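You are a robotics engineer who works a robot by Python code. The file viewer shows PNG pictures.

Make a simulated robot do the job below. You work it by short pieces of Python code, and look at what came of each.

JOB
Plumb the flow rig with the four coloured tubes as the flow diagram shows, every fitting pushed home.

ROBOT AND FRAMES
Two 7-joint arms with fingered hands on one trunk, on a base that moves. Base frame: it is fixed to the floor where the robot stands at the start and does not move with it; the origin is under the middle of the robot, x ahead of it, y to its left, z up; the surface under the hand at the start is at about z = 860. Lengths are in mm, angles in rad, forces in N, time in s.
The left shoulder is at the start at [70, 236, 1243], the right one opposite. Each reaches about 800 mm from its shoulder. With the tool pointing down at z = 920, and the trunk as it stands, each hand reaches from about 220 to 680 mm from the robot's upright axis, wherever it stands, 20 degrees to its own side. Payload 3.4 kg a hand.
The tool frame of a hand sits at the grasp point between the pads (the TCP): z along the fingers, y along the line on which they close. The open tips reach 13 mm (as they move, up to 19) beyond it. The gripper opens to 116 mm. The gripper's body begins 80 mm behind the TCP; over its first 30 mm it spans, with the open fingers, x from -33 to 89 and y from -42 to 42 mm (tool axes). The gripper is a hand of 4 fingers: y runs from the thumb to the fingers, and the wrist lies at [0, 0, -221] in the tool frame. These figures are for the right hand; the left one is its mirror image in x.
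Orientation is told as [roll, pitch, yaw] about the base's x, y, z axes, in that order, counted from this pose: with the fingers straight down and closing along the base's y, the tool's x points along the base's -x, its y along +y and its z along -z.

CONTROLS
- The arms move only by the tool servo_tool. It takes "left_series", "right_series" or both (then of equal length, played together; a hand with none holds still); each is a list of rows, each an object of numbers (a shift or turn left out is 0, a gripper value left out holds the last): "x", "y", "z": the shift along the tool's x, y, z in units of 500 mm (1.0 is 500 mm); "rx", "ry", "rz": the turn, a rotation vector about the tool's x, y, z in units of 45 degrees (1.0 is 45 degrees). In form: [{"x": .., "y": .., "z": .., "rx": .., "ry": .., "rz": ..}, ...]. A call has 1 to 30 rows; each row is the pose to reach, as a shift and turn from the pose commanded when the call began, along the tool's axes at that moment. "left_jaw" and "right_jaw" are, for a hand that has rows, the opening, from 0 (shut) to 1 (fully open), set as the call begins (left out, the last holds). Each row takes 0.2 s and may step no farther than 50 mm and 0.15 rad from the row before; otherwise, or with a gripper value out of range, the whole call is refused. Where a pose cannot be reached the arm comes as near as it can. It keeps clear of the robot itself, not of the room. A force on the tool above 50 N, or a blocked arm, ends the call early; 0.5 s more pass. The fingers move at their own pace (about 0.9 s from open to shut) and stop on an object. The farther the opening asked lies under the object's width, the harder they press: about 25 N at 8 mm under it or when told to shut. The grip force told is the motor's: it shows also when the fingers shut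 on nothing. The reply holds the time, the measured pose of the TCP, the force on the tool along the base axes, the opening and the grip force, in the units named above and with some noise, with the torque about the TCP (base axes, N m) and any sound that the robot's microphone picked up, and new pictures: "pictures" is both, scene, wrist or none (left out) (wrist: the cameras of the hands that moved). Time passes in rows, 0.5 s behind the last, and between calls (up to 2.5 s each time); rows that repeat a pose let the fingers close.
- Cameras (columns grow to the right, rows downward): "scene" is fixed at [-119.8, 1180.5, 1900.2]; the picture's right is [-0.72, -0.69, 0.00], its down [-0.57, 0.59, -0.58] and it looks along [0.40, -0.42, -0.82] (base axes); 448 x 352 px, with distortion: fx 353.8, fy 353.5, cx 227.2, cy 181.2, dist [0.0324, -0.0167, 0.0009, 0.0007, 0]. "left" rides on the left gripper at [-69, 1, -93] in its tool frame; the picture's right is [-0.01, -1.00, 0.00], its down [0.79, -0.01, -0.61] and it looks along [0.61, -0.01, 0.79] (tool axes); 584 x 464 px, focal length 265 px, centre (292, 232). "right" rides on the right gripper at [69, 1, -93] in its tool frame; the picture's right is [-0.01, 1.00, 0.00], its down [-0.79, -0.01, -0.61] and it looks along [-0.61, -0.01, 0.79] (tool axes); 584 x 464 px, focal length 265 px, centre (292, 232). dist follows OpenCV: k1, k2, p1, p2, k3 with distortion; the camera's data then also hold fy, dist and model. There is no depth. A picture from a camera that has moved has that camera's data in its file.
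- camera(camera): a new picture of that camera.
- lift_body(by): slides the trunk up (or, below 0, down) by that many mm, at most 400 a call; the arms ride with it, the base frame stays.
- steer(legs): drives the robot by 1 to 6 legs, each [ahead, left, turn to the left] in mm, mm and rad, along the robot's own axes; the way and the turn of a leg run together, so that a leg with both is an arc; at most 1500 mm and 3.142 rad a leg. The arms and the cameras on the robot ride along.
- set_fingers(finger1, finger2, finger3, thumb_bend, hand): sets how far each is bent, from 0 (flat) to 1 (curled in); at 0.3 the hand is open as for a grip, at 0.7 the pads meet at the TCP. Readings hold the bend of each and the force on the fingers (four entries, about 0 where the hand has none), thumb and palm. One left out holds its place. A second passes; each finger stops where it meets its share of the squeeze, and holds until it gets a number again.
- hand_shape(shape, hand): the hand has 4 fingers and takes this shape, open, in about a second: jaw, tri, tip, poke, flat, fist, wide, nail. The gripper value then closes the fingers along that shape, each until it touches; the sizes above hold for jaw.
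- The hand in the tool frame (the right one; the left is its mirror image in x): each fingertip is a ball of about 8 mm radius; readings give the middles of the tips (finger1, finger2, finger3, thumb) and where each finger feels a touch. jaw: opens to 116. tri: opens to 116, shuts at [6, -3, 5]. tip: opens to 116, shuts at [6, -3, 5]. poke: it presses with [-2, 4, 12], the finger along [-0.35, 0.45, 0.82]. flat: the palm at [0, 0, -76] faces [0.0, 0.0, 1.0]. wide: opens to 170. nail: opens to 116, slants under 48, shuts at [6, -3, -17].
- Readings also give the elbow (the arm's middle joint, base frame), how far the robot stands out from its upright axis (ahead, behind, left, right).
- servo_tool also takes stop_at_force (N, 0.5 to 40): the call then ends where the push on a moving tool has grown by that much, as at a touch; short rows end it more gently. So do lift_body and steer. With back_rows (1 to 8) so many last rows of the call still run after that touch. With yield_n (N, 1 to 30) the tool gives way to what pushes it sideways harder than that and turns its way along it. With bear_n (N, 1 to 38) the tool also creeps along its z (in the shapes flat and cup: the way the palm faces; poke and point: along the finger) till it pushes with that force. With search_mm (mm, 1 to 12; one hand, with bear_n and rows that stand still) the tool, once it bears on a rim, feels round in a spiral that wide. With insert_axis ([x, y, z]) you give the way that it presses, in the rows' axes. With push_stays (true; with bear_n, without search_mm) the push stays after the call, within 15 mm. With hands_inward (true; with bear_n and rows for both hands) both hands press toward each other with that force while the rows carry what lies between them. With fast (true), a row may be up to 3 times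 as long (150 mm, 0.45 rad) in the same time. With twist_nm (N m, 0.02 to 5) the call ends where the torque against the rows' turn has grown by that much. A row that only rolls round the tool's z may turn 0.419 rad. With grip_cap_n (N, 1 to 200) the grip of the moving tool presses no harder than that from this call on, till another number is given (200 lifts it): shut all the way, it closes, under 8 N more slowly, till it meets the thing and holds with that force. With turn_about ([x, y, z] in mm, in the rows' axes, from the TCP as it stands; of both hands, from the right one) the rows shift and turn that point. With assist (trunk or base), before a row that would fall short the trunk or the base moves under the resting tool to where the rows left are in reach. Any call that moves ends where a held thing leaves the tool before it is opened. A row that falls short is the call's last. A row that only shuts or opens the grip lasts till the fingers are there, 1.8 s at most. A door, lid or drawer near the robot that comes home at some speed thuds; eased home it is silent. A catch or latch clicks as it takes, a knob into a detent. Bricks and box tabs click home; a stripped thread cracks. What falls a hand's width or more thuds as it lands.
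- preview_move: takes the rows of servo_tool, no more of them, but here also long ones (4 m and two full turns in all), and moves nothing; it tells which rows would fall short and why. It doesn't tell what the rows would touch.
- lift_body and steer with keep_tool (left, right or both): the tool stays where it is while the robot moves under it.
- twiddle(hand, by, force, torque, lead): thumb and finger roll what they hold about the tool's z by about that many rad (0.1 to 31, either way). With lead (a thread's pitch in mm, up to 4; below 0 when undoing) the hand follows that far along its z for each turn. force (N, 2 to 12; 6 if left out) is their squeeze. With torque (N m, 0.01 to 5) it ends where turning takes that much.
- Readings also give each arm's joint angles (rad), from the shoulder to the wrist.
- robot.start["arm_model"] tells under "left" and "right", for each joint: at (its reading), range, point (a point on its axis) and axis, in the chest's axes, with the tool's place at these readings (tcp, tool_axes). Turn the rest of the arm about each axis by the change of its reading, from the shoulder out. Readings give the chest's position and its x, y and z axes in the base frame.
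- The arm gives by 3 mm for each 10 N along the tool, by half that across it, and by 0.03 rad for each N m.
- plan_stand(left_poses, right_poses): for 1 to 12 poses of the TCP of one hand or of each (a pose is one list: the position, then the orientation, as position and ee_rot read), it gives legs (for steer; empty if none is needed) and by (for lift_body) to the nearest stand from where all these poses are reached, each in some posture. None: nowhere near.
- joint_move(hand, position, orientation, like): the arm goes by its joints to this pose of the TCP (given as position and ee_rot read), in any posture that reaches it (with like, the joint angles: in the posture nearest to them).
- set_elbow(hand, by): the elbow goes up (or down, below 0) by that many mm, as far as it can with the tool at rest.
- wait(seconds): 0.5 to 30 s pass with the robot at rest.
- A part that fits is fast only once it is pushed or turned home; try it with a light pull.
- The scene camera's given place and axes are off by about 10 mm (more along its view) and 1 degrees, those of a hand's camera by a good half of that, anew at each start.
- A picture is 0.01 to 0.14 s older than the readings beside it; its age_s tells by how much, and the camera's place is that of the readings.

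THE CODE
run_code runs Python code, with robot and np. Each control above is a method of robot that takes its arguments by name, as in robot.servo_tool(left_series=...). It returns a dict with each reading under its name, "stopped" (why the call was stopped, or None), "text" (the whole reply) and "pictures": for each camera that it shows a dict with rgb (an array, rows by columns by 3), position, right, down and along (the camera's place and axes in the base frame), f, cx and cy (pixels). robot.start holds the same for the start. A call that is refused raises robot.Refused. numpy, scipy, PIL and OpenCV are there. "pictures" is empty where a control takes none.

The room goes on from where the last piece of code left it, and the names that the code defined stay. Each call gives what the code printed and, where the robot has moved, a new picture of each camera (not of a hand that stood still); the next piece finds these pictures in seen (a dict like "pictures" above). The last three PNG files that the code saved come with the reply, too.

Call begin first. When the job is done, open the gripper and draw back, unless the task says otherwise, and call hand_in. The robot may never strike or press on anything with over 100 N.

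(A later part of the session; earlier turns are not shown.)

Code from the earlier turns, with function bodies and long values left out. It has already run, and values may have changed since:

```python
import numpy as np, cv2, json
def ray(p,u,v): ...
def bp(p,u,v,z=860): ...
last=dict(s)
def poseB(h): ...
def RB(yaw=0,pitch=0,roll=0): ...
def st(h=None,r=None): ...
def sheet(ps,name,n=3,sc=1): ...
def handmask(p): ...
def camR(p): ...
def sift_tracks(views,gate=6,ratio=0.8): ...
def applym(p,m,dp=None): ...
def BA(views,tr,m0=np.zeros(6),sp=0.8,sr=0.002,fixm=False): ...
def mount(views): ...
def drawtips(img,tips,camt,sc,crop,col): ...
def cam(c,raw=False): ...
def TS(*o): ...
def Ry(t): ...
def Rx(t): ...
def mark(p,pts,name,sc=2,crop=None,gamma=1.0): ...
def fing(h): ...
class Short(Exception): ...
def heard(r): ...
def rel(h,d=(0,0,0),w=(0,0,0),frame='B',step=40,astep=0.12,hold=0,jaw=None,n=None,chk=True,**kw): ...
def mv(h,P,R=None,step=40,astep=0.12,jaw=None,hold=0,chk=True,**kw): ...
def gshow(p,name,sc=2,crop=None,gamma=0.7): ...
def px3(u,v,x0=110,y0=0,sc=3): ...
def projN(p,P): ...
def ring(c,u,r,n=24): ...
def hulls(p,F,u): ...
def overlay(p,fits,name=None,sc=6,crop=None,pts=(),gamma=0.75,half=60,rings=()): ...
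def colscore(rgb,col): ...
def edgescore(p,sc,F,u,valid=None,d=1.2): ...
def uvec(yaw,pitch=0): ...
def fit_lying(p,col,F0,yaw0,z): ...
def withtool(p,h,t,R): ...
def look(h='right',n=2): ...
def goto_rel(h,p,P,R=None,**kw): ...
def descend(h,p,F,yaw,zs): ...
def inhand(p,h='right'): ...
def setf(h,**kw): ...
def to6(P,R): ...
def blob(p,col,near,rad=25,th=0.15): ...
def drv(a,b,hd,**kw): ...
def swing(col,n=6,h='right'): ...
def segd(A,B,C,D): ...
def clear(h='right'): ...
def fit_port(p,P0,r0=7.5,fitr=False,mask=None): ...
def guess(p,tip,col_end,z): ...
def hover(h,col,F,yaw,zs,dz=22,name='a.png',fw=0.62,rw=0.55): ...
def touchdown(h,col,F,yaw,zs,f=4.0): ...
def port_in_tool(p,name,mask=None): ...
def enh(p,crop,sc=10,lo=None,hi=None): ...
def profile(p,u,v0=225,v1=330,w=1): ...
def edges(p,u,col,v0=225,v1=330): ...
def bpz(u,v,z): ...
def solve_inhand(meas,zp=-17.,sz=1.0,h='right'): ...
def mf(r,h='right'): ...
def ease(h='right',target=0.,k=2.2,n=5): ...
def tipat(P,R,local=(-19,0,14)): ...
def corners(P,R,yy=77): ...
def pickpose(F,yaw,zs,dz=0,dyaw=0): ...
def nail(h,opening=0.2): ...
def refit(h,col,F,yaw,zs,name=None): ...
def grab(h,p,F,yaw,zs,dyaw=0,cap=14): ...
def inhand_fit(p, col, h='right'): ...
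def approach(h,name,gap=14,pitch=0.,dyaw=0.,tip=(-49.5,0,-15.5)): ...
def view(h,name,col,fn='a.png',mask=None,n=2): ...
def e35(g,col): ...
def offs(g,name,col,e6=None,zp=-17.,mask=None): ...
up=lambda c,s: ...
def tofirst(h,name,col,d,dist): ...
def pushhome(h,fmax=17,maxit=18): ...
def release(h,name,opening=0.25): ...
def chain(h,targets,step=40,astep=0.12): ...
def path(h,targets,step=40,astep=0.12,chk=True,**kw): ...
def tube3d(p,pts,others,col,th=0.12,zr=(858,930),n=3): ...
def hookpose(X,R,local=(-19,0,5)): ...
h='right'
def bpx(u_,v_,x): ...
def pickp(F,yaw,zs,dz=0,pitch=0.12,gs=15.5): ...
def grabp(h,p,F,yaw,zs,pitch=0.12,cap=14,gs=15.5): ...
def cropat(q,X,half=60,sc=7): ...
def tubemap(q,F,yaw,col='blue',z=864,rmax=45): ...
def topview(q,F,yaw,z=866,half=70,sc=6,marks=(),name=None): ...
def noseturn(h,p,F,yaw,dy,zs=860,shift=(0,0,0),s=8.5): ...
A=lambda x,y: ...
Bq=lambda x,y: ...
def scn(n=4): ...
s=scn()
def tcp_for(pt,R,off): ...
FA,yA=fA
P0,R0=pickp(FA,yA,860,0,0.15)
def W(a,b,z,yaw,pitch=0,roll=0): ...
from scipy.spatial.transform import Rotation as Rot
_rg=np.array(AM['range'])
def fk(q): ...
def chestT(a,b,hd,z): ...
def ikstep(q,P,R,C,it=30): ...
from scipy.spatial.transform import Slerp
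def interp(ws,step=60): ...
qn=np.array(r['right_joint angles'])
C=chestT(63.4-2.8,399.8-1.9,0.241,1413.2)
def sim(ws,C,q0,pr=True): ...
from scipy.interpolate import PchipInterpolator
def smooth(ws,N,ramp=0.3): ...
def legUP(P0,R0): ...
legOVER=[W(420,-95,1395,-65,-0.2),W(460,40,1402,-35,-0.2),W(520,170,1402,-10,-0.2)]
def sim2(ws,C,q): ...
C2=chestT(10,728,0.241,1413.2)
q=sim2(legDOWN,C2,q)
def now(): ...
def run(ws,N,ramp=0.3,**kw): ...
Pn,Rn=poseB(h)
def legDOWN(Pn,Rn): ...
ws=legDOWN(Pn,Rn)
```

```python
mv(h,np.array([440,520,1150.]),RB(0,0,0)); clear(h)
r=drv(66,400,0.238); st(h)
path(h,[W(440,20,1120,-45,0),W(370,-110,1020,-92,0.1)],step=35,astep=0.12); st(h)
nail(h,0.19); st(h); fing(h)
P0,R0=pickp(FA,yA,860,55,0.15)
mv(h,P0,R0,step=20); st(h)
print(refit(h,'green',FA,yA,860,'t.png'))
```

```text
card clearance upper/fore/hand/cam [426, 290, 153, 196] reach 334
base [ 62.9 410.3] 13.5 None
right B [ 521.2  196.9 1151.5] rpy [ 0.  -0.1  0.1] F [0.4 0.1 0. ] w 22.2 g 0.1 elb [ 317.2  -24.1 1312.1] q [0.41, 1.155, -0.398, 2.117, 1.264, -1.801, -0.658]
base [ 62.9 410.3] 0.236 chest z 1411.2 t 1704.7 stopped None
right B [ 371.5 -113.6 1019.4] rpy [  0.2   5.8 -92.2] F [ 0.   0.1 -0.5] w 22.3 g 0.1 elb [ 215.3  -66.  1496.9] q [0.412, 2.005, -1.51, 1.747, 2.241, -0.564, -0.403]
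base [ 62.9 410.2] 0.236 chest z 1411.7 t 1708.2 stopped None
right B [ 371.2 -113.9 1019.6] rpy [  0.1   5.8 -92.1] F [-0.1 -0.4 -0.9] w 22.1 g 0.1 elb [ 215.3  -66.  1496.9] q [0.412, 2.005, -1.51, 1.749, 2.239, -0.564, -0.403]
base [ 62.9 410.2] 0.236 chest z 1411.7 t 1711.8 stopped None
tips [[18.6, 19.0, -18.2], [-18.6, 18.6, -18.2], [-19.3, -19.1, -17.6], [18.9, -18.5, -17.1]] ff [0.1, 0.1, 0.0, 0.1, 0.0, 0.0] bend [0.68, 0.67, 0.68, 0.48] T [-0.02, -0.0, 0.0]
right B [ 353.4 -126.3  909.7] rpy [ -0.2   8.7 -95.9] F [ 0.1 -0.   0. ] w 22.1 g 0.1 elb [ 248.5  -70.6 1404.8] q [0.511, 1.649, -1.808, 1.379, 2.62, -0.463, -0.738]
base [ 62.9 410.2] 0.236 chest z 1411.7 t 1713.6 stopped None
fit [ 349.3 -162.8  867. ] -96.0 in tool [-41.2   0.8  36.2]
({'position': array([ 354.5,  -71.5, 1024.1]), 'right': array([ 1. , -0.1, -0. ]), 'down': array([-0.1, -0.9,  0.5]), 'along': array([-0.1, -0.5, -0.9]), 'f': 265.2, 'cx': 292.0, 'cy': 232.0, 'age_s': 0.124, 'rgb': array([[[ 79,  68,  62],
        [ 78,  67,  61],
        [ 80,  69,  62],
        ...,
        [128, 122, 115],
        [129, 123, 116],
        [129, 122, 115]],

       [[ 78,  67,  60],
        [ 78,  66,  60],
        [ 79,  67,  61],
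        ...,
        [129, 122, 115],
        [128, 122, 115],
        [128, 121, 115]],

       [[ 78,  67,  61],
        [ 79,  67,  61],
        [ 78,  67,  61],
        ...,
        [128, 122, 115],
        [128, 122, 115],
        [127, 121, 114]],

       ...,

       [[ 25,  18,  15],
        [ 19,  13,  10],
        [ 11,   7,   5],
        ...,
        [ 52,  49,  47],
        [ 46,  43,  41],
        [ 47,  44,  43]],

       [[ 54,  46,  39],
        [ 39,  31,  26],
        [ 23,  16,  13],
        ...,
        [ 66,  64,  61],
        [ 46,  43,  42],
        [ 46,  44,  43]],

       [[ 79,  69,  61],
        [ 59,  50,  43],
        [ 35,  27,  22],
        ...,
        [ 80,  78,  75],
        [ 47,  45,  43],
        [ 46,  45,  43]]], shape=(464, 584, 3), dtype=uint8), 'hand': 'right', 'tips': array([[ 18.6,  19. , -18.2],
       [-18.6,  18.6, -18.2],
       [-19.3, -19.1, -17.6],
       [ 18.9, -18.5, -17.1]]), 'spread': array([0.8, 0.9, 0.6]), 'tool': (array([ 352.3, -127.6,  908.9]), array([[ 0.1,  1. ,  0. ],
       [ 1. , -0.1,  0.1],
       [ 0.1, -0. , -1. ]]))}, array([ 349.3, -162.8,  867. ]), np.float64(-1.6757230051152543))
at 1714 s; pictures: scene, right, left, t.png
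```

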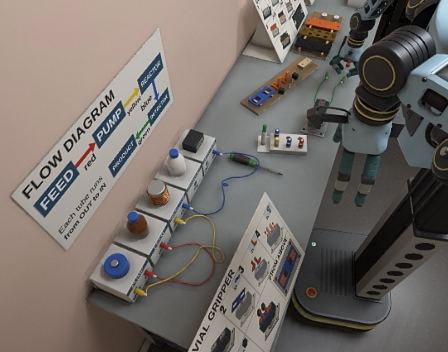

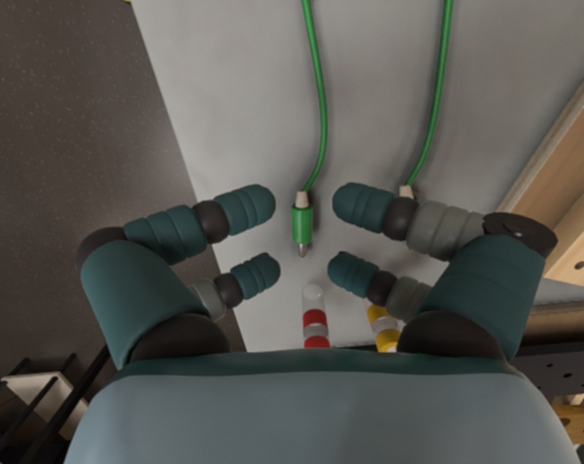

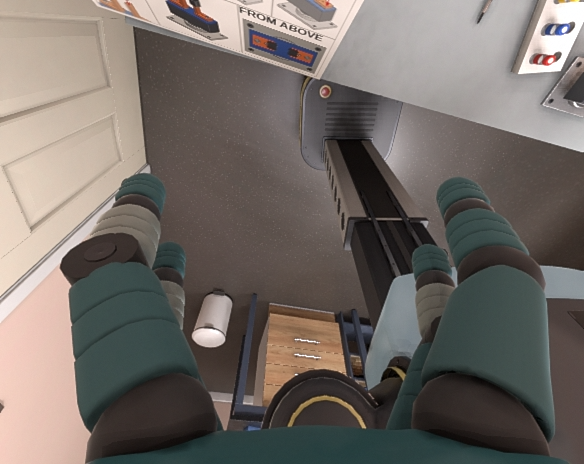

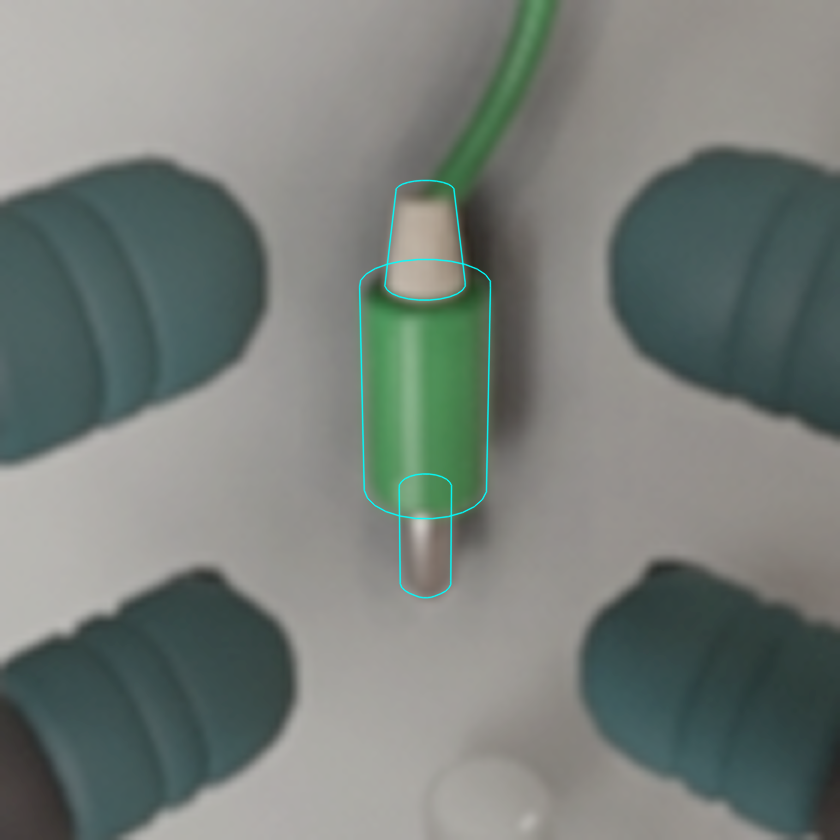

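```python
r=robot.wait(seconds=0.5); qn=np.array(r['right_joint angles'])
FA,yA=np.array([349.3,-162.8,866]),-1.6757
P0,R0=pickp(FA,yA,860,0,0.15)
for bb,zz in ((410,1412),(380,1412),(350,1412),(410,1380)):
    C=chestT(60.1,bb-2,0.239,zz); q=qn.copy()
    for dz in (55,30,0,-2):
        q,e,pts=ikstep(q,P0+[0,0,dz],R0,C,3 if dz<55 else 6)
    print(bb,zz,np.round(q,2),round(e,2))
chain(h,[(P0,R0)],step=10)
```

```text
410 1412 [ 0.4  1.4 -1.8  1.1  2.8 -0.5 -0.9] 0.01
380 1412 [ 0.4  1.5 -1.8  1.3  2.6 -0.4 -0.7] 0.0
350 1412 [ 0.3  1.5 -1.6  1.4  2.4 -0.3 -0.5] 0.0
410 1380 [ 0.5  1.6 -1.9  1.3  2.7 -0.5 -0.8] 0.0
6 every row is in reach
at 1714 s; pictures: scene
```

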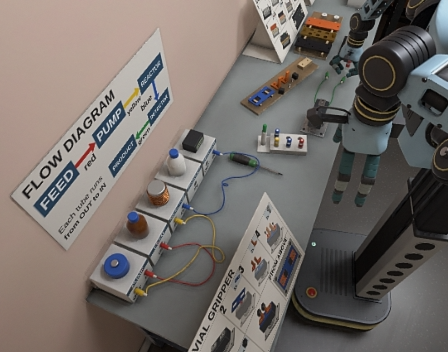

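```python
rel(h,(0,20,70),step=20)
r=drv(63,378,0.238); st(h)
P0,R0=pickp(FA,yA,860,55,0.15)
mv(h,P0+[0,0,40],R0,step=20); mv(h,P0,R0,step=15); st(h)
p,FA,yA=refit(h,'green',FA,yA,860)
P0,R0=pickp(FA,yA,860,20,0.15)
mv(h,P0,R0,step=8); st(h)
p,FA,yA=refit(h,'green',FA,yA,860,'t.png')
gshow(p,'r.png',sc=2)
P0,R0=pickp(FA,yA,860,0,0.15)
chain(h,legUP(P0,R0)+legOVER[1:],step=40,astep=0.3)
```

```text
base [ 61.8 375.5] 13.6 None
right B [ 353.2 -140.6  977.2] rpy [ -0.2   8.7 -95.9] F [0.2 0.8 0.1] w 22.1 g 0.0 elb [ 222.2 -101.3 1464.2] q [0.456, 1.899, -1.642, 1.669, 2.37, -0.501, -0.494]
base [ 61.8 375.5] 0.237 chest z 1412.4 t 1717.0 stopped None
right B [ 355.8 -126.5  913.7] rpy [  0.3   8.7 -96. ] F [-0.2 -0.2  0.7] w 22.1 g 0.0 elb [ 247.1 -105.7 1413.1] q [0.457, 1.688, -1.73, 1.524, 2.445, -0.386, -0.552]
base [ 61.8 375.6] 0.237 chest z 1412.5 t 1719.1 stopped None
fit [ 350.2 -162.9  867. ] -96.5 in tool [-42.7  -1.3  39.8]
right B [ 353.  -127.3  873.2] rpy [ -0.1   8.5 -96.5] F [-0.3 -0.2  0.5] w 22.1 g 0.1 elb [ 263.   -98.6 1378.8] q [0.443, 1.546, -1.775, 1.375, 2.592, -0.365, -0.665]
base [ 61.8 375.6] 0.237 chest z 1412.5 t 1720.7 stopped None
fit [ 350.3 -162.   867. ] -96.9 in tool [-35.6   0.9   1.2]
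25 every row is in reach
at 1721 s; pictures: scene, right, left, t.png, r.png
```

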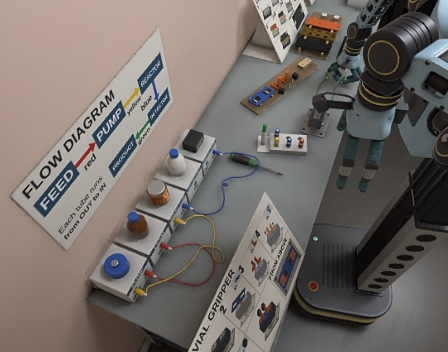

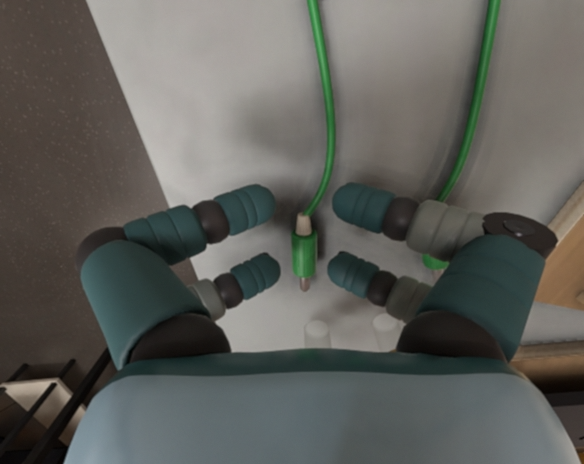

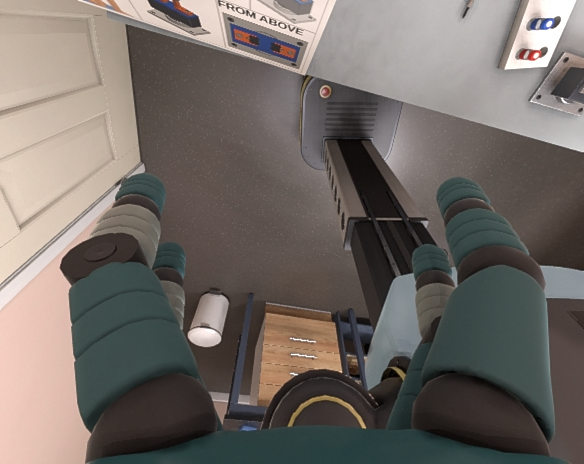

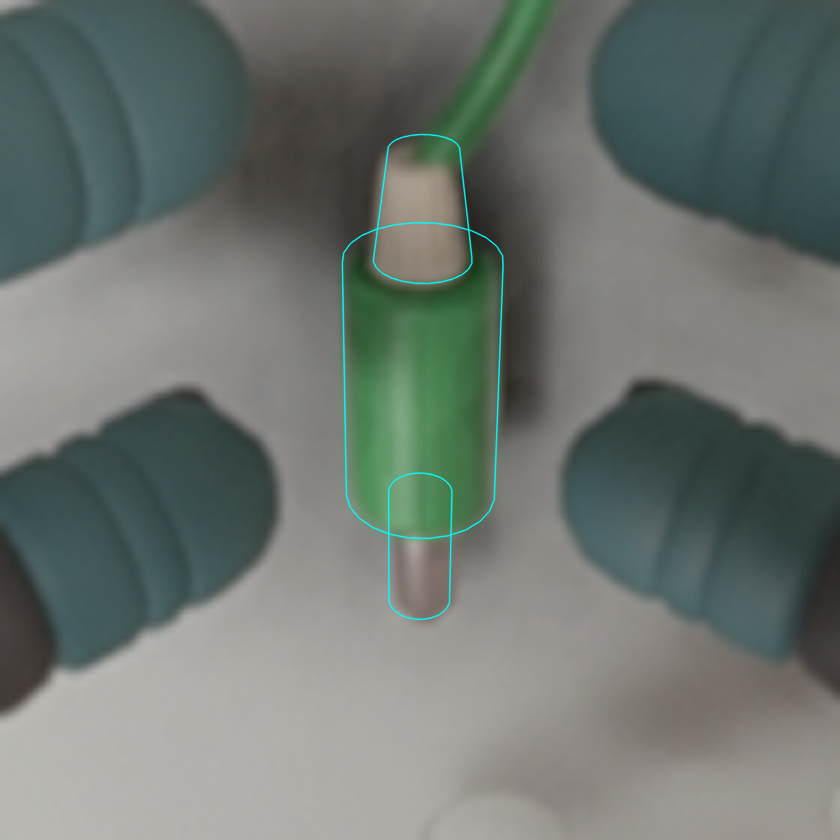

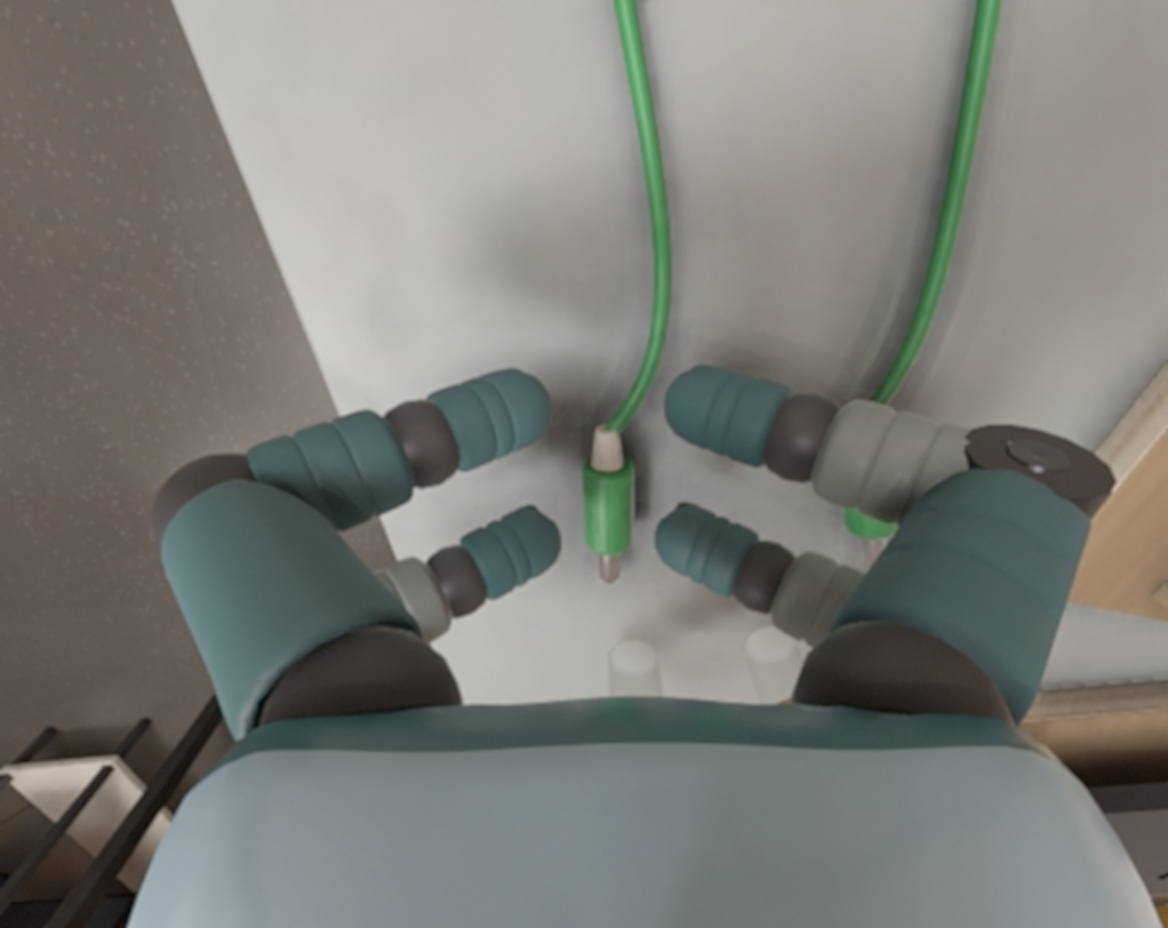

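```python
out=grabp(h,p,FA,yA,860,pitch=0.15,cap=7)
st(h); fing(h)
```

```text
STOPPED stopped in row 12 (right hand): the force on the tool changed by as much as was asked; the commanded pose now lies on the row's line, as far along as the tool got
right B [ 353.8 -125.9  852.7] rpy [  0.1   8.3 -97.1] F [1.1 0.7 4.1] w 22.2 g 0.1 elb [ 269.7  -93.  1361.3] q [0.41, 1.478, -1.768, 1.309, 2.67, -0.347, -0.719]
base [ 61.8 375.6] 0.237 chest z 1412.5 t 1724.7 stopped stopped in row 12 (right hand): the force on the tool changed by as much as was asked; the commanded pose now lies on the row's line, as far along as the tool got
tips [[18.6, 19.0, -18.2], [-18.6, 18.6, -18.2], [-19.3, -19.1, -17.6], [18.9, -18.5, -17.1]] ff [0.1, 1.7, 0.9, 0.1, 0.0, 0.0] bend [0.68, 0.68, 0.68, 0.48] T [-0.11, -0.02, 0.03]
touch err -2.3
tips [[19.2, 7.1, -19.7], [-19.3, 13.5, -18.1], [-19.3, -13.1, -17.8], [19.7, -5.9, -17.9]] ff [0.0, 5.7, 5.3, 0.0, 0.0, 0.0] bend [0.76, 0.73, 0.73, 0.55] T [-0.09, 0.01, 0.0]
tips [[19.3, 5.1, -19.2], [-18.6, 11.9, -17.4], [-19.3, -12.0, -17.6], [18.7, -5.1, -17.9]] ff [0.0, 6.7, 6.7, 0.0, 0.0, 0.1] bend [0.76, 0.73, 0.73, 0.55] T [-0.03, -0.01, 0.03]
tips [[19.3, 5.1, -19.2], [-18.6, 11.9, -17.4], [-19.3, -12.0, -17.6], [18.7, -5.1, -17.9]] ff [0.0, 5.6, 5.7, 0.0, 0.0, 0.0] bend [0.76, 0.73, 0.73, 0.55] T [0.02, 0.0, 0.02]
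[None, [-18.4, 6.6, -16.6], [-18.7, -7.6, -16.7], None]
right B [ 354.7 -123.6  860.7] rpy [  0.1   8.5 -97.1] F [0.1 0.4 0.4] w 1.8 g 7.2 elb [ 265.   -92.1 1364.8] q [0.421, 1.501, -1.768, 1.337, 2.637, -0.347, -0.689]
base [ 61.8 375.6] 0.237 chest z 1412.5 t 1729.6 stopped None
tips [[19.3, 5.1, -19.2], [-18.6, 11.9, -17.4], [-19.3, -12.0, -17.6], [18.7, -5.1, -17.9]] ff [0.0, 5.6, 5.7, 0.0, 0.0, 0.0] bend [0.76, 0.73, 0.73, 0.55] T [0.02, 0.0, 0.02]
at 1730 s; pictures: scene, right, a.png
```

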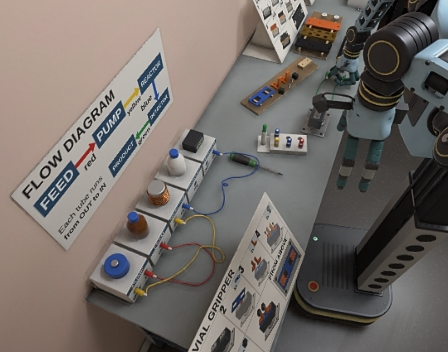

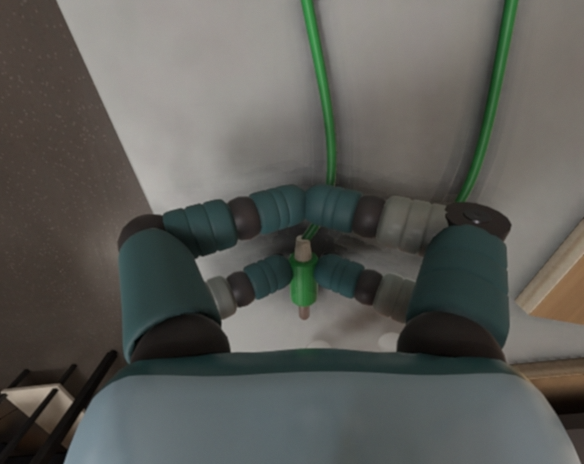

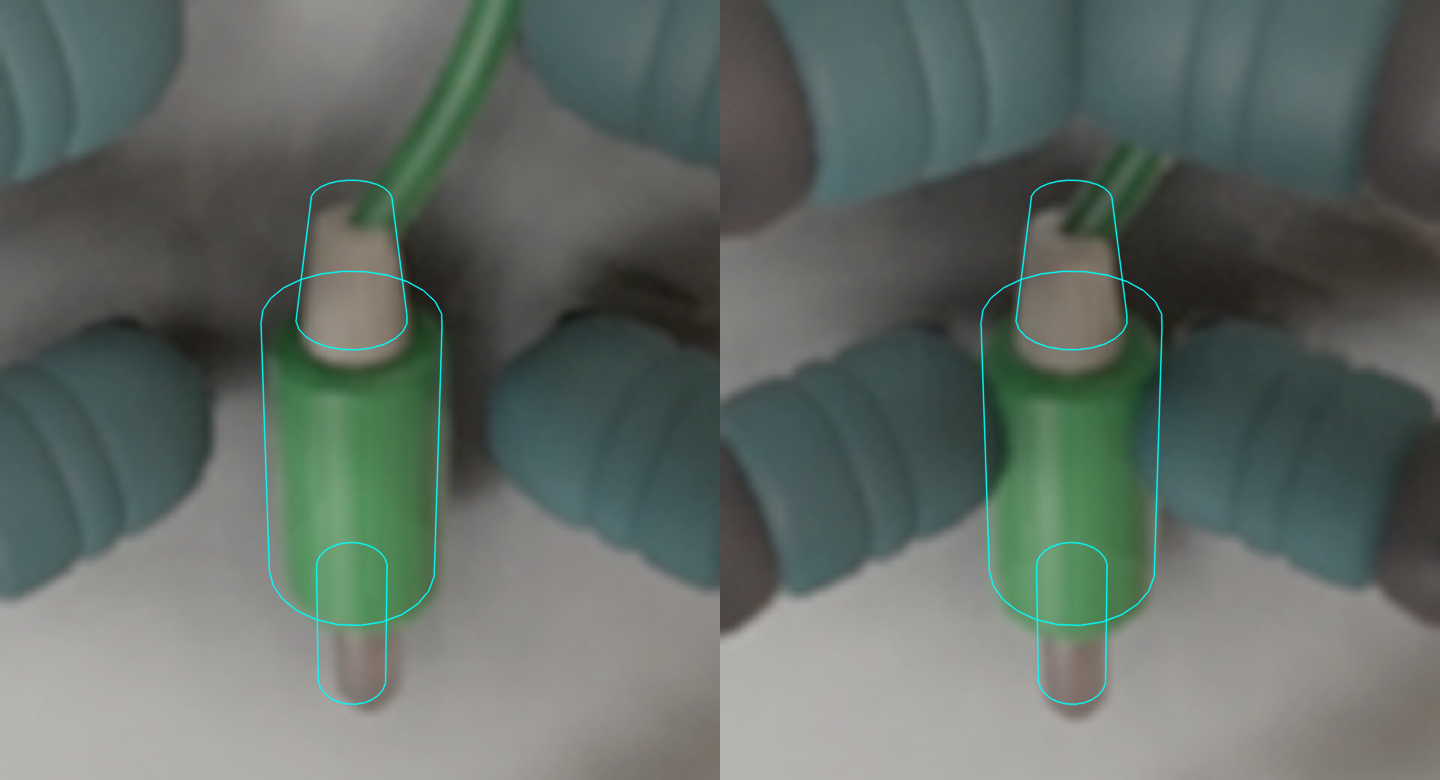

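```python
def held(r):
    ff=r['right_finger forces']; t=np.array(r['right_fingertips'])
    print('  hold',ff[1],ff[2],'gap',round(t[1,1]-t[2,1],1),'t',r['time'], [l for l in r['text'].split('\n') if 'heard' in l.lower()])
    return min(ff[1],ff[2])>2.5 and t[1,1]-t[2,1]>20
def go(ws,N,ramp=0.3):
    path(h,smooth(ws,N,ramp),step=49.5,astep=0.148); st(h)
    return LAST if 'LAST' in globals() else None
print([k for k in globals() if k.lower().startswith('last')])
Pn,Rn=poseB(h)
r=path(h,smooth([(Pn,Rn),(Pn+[3,5,35],Rn),W(385,-95,1020,-85,0),W(415,-100,1200,-75,-0.1),W(420,-100,1395,-65,-0.2)],19,0.3),step=49.5,astep=0.148)
if not isinstance(r,dict): r=robot.wait(seconds=0.5)
st(h); ok=held(r)
pA=robot.camera(camera='scene')['pictures']['scene']['rgb']
from PIL import Image
Image.fromarray(pA).crop((224,0,448,176)).resize((896,704),Image.LANCZOS).save('s.png')
```

```text
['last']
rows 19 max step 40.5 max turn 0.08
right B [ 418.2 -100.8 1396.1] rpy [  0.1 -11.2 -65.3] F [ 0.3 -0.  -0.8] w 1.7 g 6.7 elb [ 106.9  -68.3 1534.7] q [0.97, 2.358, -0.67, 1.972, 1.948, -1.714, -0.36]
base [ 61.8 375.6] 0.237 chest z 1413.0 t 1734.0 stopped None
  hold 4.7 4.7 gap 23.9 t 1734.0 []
at 1735 s; pictures: scene, right, s.png
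```

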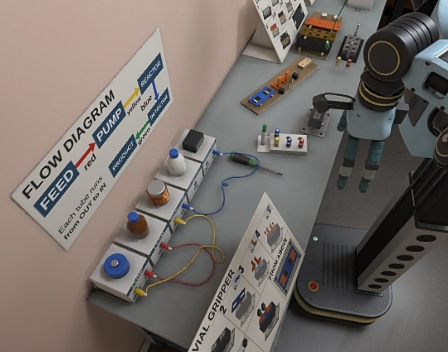

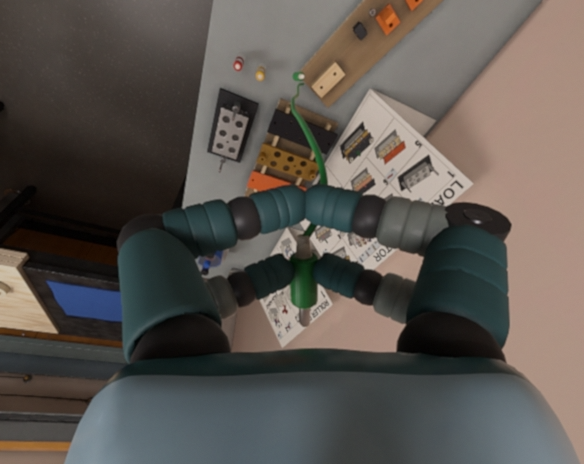

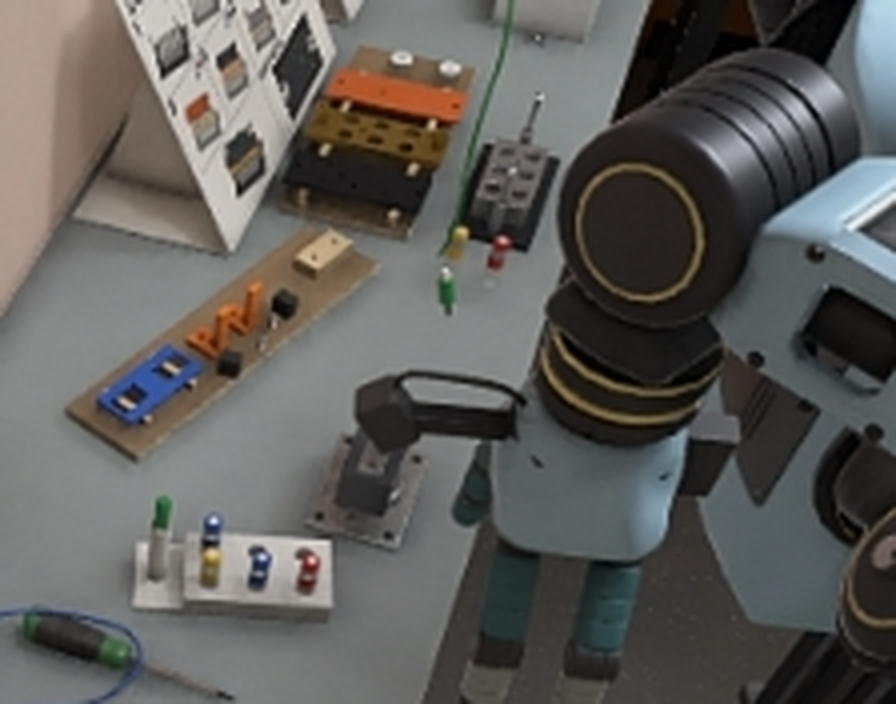

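```python
zb=None
for z in range(900,1100,5):
    X=bp(s,336.3,78.5,z)
    if zb is None or np.hypot(X[0]-410,X[1]+100)<zb[0]: zb=(np.hypot(X[0]-410,X[1]+100),X)
print('hanging tip about',zb)
Pn,Rn=poseB(h)
r=path(h,smooth([(Pn,Rn),W(460,30,1412,-35,-0.2),W(520,150,1412,-10,-0.2)],13,0.45),step=49.5,astep=0.148)
if not isinstance(r,dict): r=last
st(h); ok=held(r)
if ok:
    r=drv(-10,720,0.238); st(h)
    ok=held(r if isinstance(r,dict) else last)
if ok:
    Pn,Rn=poseB(h)
    r=path(h,smooth([(Pn,Rn),W(485,500,1290,-5,-0.15),W(430,495,1170,0,-0.1),W(350,490,1060,0,0)],15,0.3),step=49.5,astep=0.148); st(h); clear(h)
    held(r if isinstance(r,dict) else last)
```

```text
hanging tip about (np.float64(46.865625802597975), array([ 363.1, -100.7,  970. ]))
rows 13 max step 36.8 max turn 0.141
right B [ 518.8  151.2 1410.8] rpy [ -0.3 -11.6  -9.7] F [ 0.7 -0.3 -1.1] w 1.7 g 6.6 elb [ 251.6  -41.3 1581.3] q [0.089, 2.192, 0.367, 2.012, 2.159, -1.55, -0.599]
base [ 61.8 375.6] 0.237 chest z 1412.2 t 1742.0 stopped None
  hold 4.4 4.5 gap 23.9 t 1742.0 []
base [ -9.9 727.3] 13.5 None
right B [ 445.9  498.1 1409.6] rpy [ -0.3 -11.5  -9.7] F [-0.5  0.5  0.1] w 1.7 g 7.1 elb [ 178.4  304.1 1580.4] q [0.089, 2.192, 0.367, 2.014, 2.159, -1.552, -0.597]
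base [ -9.9 727.3] 0.236 chest z 1412.2 t 1745.7 stopped None
  hold 4.5 4.5 gap 23.9 t 1745.7 []
rows 15 max step 38.9 max turn 0.029
right B [ 349.5  490.  1059.1] rpy [0.2 0.  0.1] F [0.2 0.5 0.3] w 1.5 g 6.9 elb [ 246.5  279.6 1476. ] q [-0.532, 1.913, -0.106, 2.384, 1.274, -0.904, -0.339]
base [ -9.9 727.3] 0.236 chest z 1412.8 t 1749.7 stopped None
card clearance upper/fore/hand/cam [444, 245, 189, 221] reach 269
  hold 4.0 4.1 gap 23.9 t 1749.7 []
at 1750 s; pictures: scene, right, left
```

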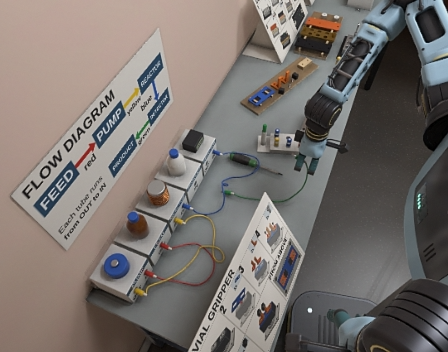

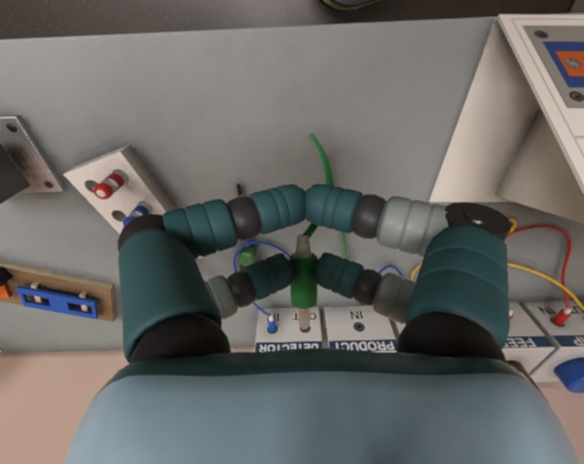

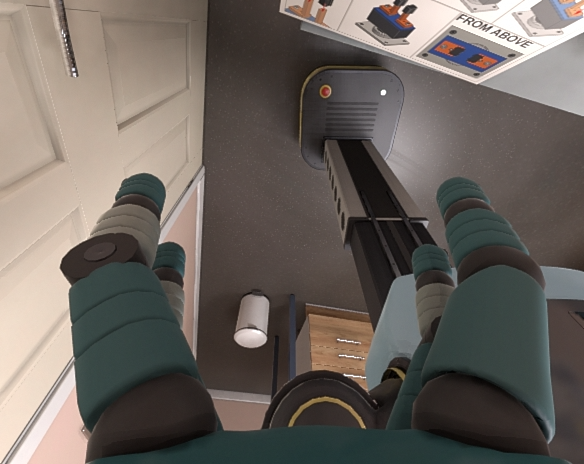

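```python
Image.fromarray(seen['scene']['rgb']).crop((180,120,340,240)).resize((1280,960),Image.LANCZOS).save('s.png')
for px in [(223,189.5),(233,193),(250,198.5),(270,201.5),(288,199)]:
    print(px,np.round(bp(s,*px,864)))
```

```text
(223, 189.5) [598. 509. 864.]
(233, 193) [559. 509. 864.]
(250, 198.5) [497. 507. 864.]
(270, 201.5) [429. 491. 864.]
(288, 199) [375. 457. 864.]
at 1750 s; pictures: s.png
```

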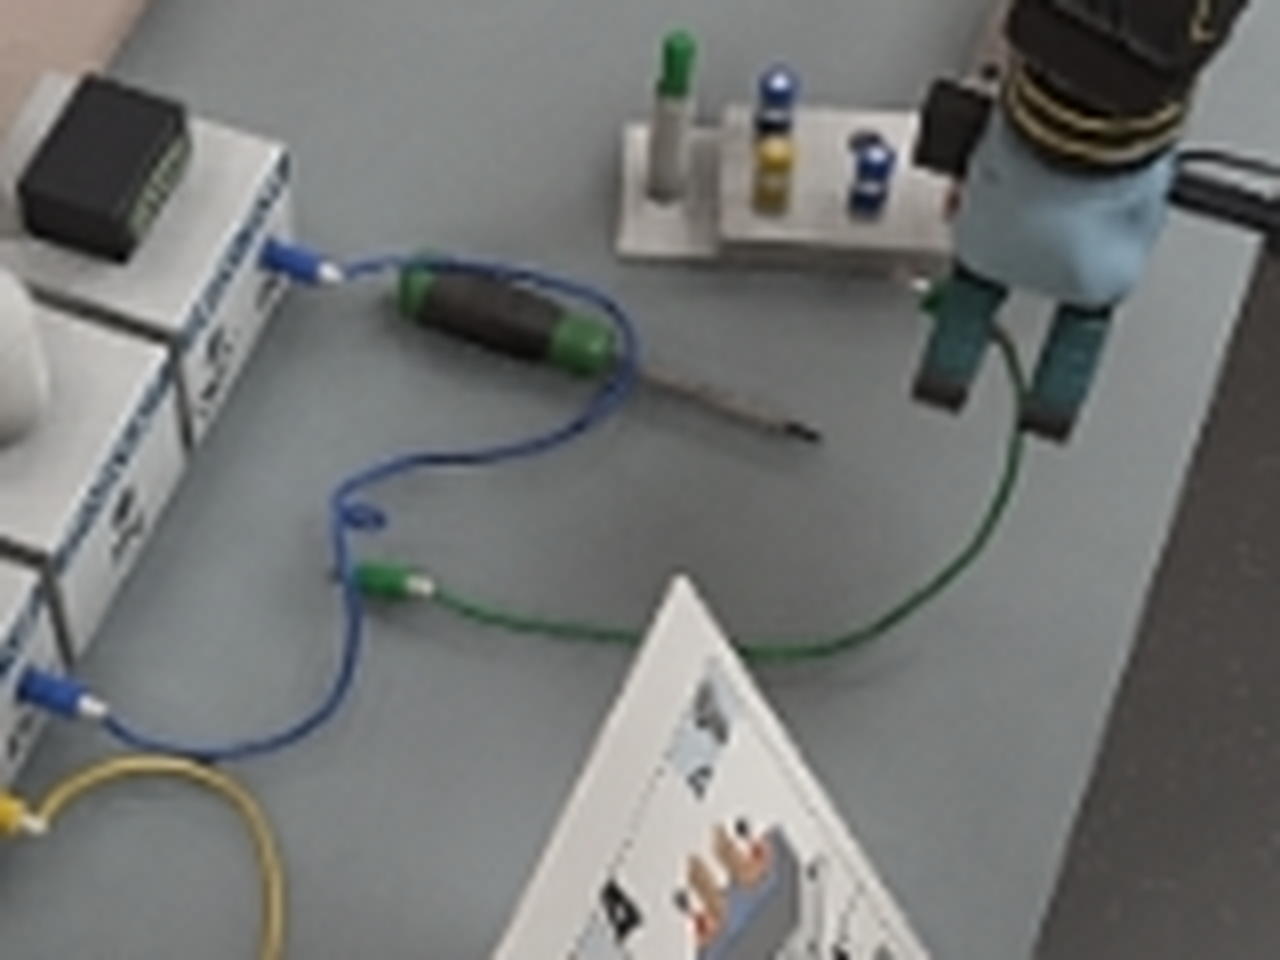

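```python
Pn,Rn=poseB(h)
r=path(h,smooth([(Pn,Rn),W(342,540,990,5,0),W(395,562,915,28,0.08),W(455,566,868,50,0.15)],14,0.3),step=49.5,astep=0.148); st(h); clear(h)
held(r if isinstance(r,dict) else last)
r=rel(h,(0,0,-16),step=2,stop_at_force=2.5,chk=False); st(h); fing(h)
```

```text
rows 14 max step 28.4 max turn 0.132
>> heard: thud
right B [454.5 567.2 867.8] rpy [-0.3  8.9 50. ] F [ 0.4 -0.3  0.6] w 0.2 g 6.9 elb [ 262.7  403.8 1203.4] q [0.44, 0.606, -0.906, 1.339, 0.738, -1.408, -1.646]
base [ -9.9 727.3] 0.236 chest z 1410.7 t 1755.8 stopped None
card clearance upper/fore/hand/cam [314, 101, 101, 101] reach 491
  hold 0.1 0.0 gap 14.2 t 1755.8 ['heard: thud']
right B [456.7 567.6 853.9] rpy [-0.3  8.9 49.8] F [ 0.6  0.2 -1.2] w 0.2 g 7.2 elb [ 264.   415.8 1199.8] q [0.445, 0.571, -0.916, 1.26, 0.728, -1.365, -1.67]
base [ -9.9 727.3] 0.236 chest z 1410.7 t 1757.8 stopped None
tips [[19.6, 7.2, -18.2], [-19.5, 7.5, -20.5], [-19.9, -6.7, -19.6], [18.7, -5.1, -17.9]] ff [0.0, 0.1, 0.0, 0.0, 0.0, 0.1] bend [0.76, 0.77, 0.76, 0.56] T [0.01, 0.04, -0.03]
at 1758 s; pictures: scene, right
```

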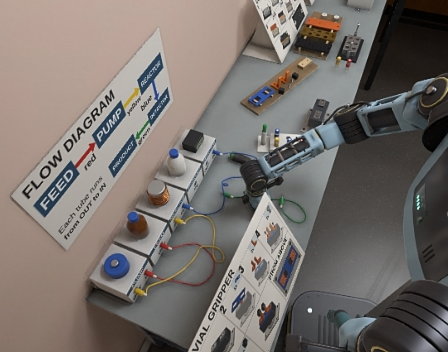

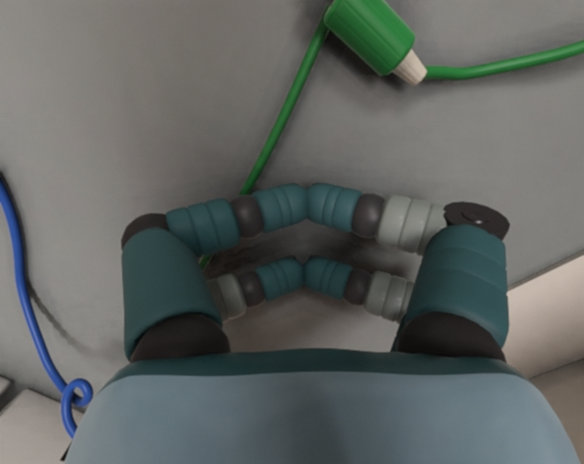

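```python
rel(h,(0,0,50),step=15)
mv(h,np.array([450,530,1010.]),RB(0,0,0),step=30,jaw=0.8); st(h); clear(h)
p=look('right',2); gshow(p,'r.png',sc=2)
```

```text
right B [ 449.3  529.4 1011.3] rpy [0.2 0.2 0. ] F [-0.2  0.2  0.1] w 93.5 g 0.0 elb [ 223.7  322.5 1244.6] q [0.208, 0.929, -0.501, 1.925, 0.909, -1.59, -0.752]
base [ -9.9 727.3] 0.236 chest z 1410.7 t 1761.2 stopped None
card clearance upper/fore/hand/cam [402, 178, 142, 139] reach 379
at 1761 s; pictures: scene, right, r.png
```

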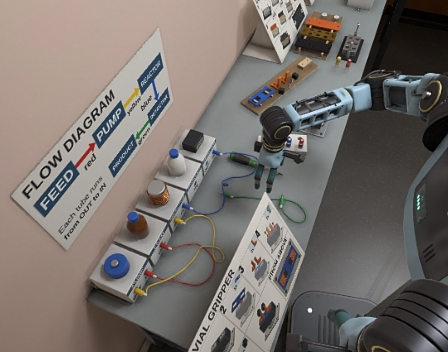

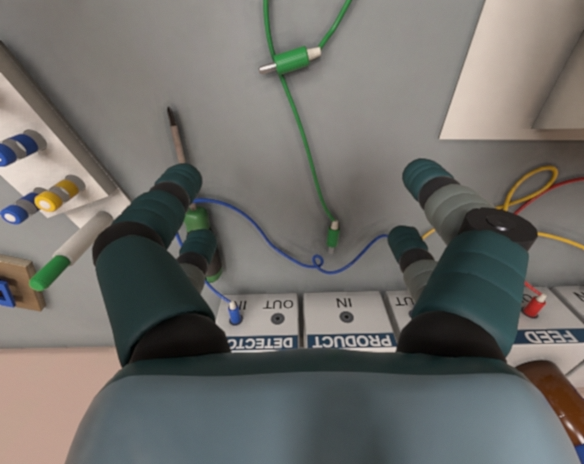

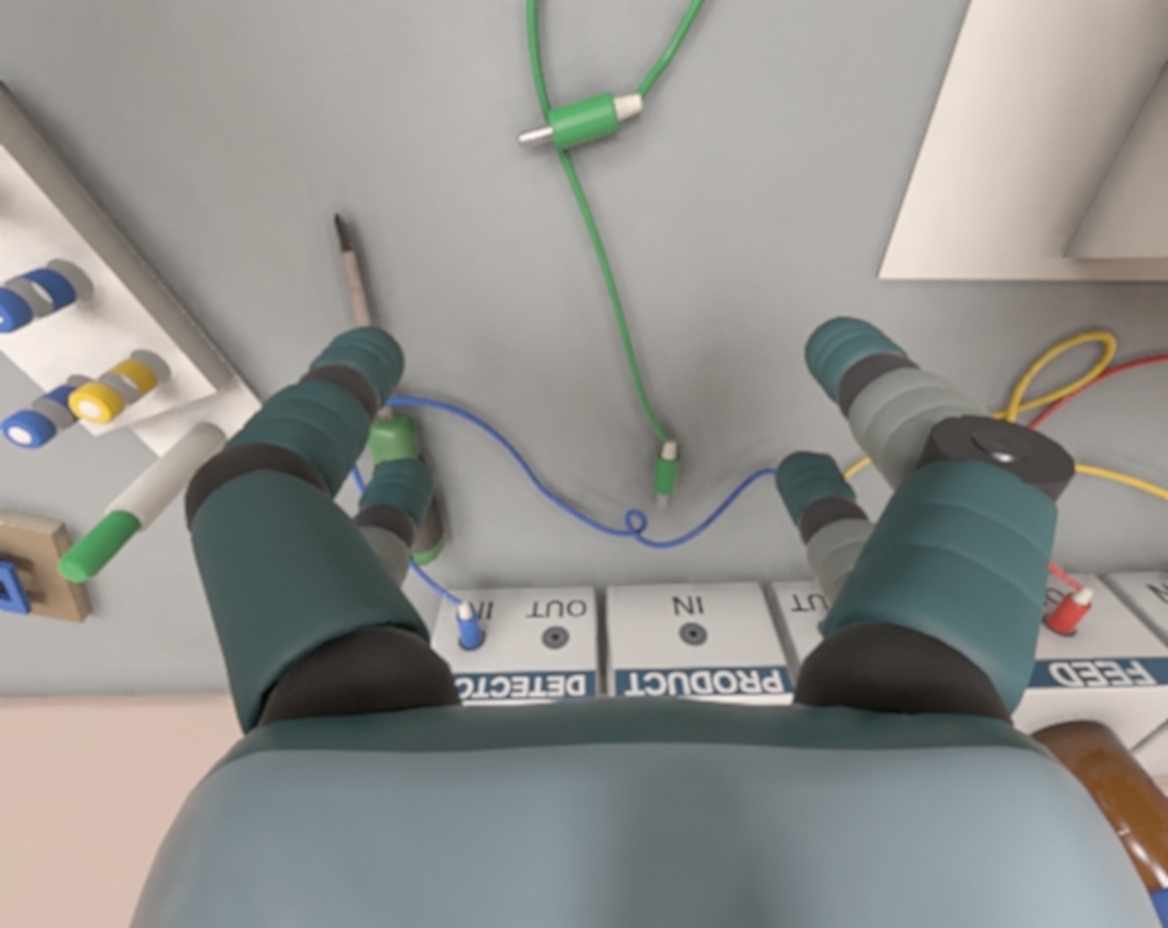

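```python
p1=p
gA=guess(p,(259.5,69.5),(320,51.5),866); fA=fit_lying(p,'green',gA[0],gA[1],866); print(gA,fA,np.degrees(fA[1]))
gB=guess(p,(330.5,253),(335.5,220.5),866); fB=fit_lying(p,'green',gB[0],gB[1],866); print(gB,fB,np.degrees(fB[1]))
mv(h,np.array([540,560,960.]),RB(0,0,0),step=30); st(h); clear(h)
p=look('right',2); gshow(p,'r.png',sc=2)
```

```text
(array([398.9, 511.6, 866. ]), np.float64(-1.3483578216951355)) (array([399.3, 512.2, 866. ]), np.float64(-1.3314667567509535)) -76.28742572380145
(array([588.1, 569.2, 866. ]), np.float64(-0.05062443983957625)) (array([587.4, 569.2, 866. ]), np.float64(-0.039927223918839606)) -2.287661418223301
right B [540.9 558.3 961.1] rpy [-0.   0.2  0.2] F [0.6 0.3 0.1] w 93.5 g 0.1 elb [ 280.5  401.6 1220. ] q [0.513, 0.63, -0.651, 1.379, 0.787, -1.517, -0.958]
base [ -9.9 727.3] 0.236 chest z 1411.6 t 1762.6 stopped None
card clearance upper/fore/hand/cam [313, 170, 166, 137] reach 484
at 1763 s; pictures: scene, right, r.png
```

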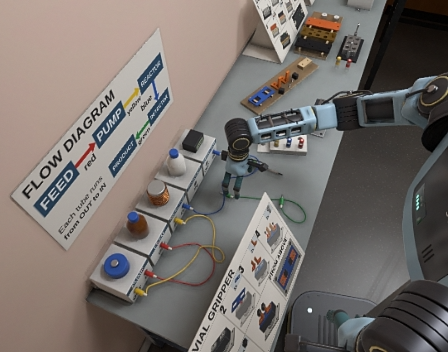

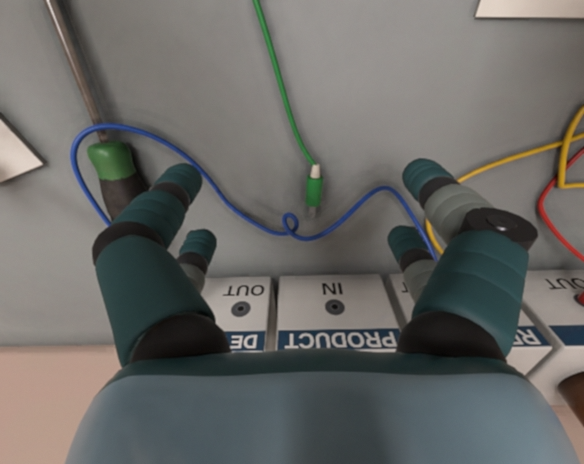

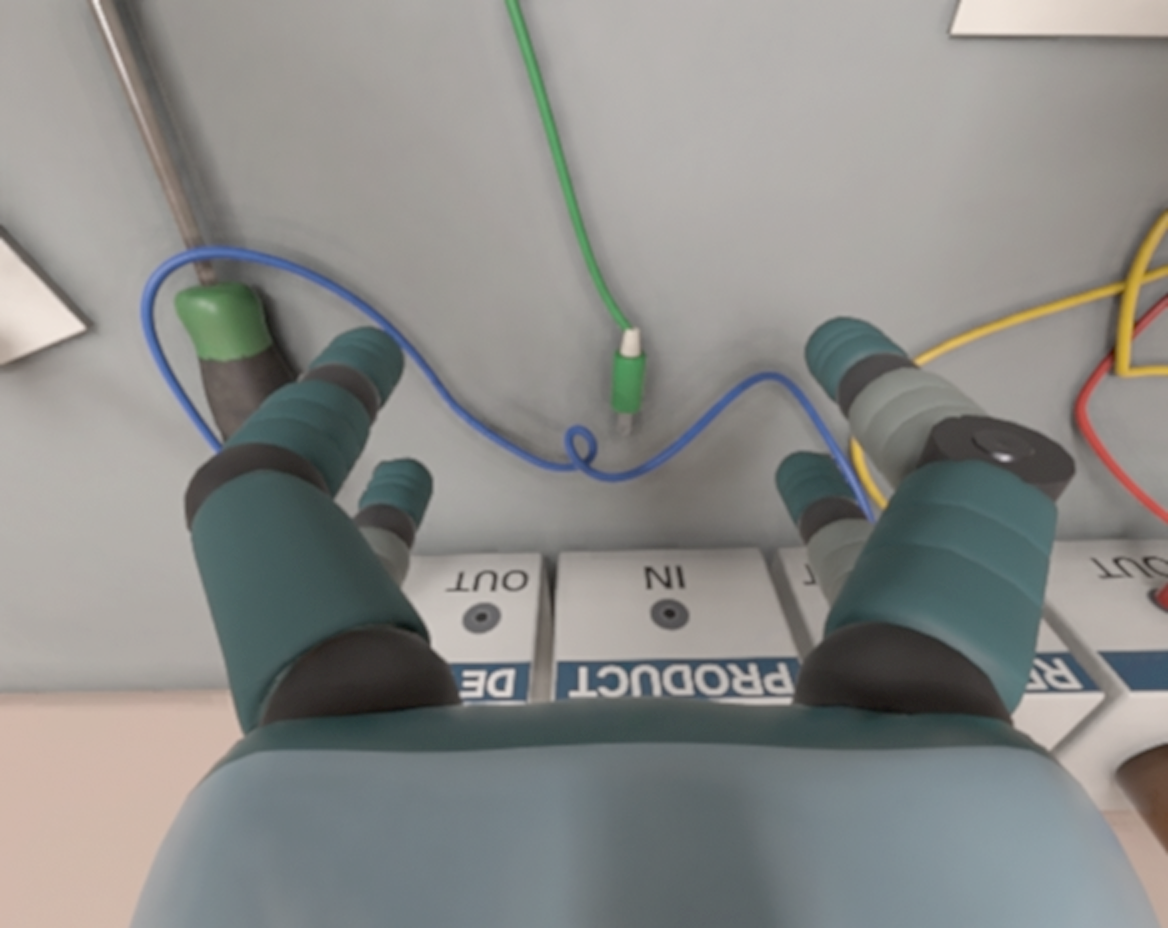

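```python
def tri2(pa,ua,pb,ub):
    o1,d1=ray(pa,*ua); o2,d2=ray(pb,*ub)
    A=np.array([d1,-d2]).T; t=np.linalg.lstsq(A,o2-o1,rcond=None)[0]
    X1=o1+d1*t[0]; X2=o2+d2*t[1]; return (X1+X2)/2,np.linalg.norm(X1-X2)
print(tri2(p1,(318,260.5),p,(290.5,221)))
print(tri2(p1,(329,272.5),p,(306,239)))
print(tri2(p1,(386,235.5),p,(386,188)))
print(tri2(p1,(330.5,253),p,(312,218)))
for px in [(200,168),(225,200),(260,227),(340,222),(365,200)]: print(px,bp(p,*px,862),bp(p,*px,880))
fB=fit_lying(p,'green',fB[0],fB[1],866); print(fB)
for px in [(315,164),(303,146),(288,106),(272,55),(256,0)]: print(px,bp(p,*px,862))
```

```text
(array([587. , 550.4, 894.7]), np.float64(1.4621563146105647))
(array([599.3, 562.7, 902. ]), np.float64(0.974201915451045))
(array([570.9, 630.1, 872. ]), np.float64(1.0440355762860947))
(array([609.6, 570.5, 857.1]), np.float64(1.004671961237984))
(200, 168) [554.9 477.6 862. ] [547.2 484.3 880. ]
(225, 200) [585.2 492.9 862. ] [574.9 498.3 880. ]
(260, 227) [615.3 521.2 862. ] [602.4 524.1 880. ]
(340, 222) [611.1 597.  862. ] [598.5 593.3 880. ]
(365, 200) [587.7 617.1 862. ] [577.2 611.6 880. ]
(array([587.6, 570.6, 866. ]), np.float64(-0.039426313043931585))
(315, 164) [553.3 571.6 862. ]
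(303, 146) [538.4 561.8 862. ]
(288, 106) [509.5 550.9 862. ]
(272, 55) [479.  541.5 862. ]
(256, 0) [452.2 533.9 862. ]
at 1763 s; pictures: none, as the robot has not moved
```

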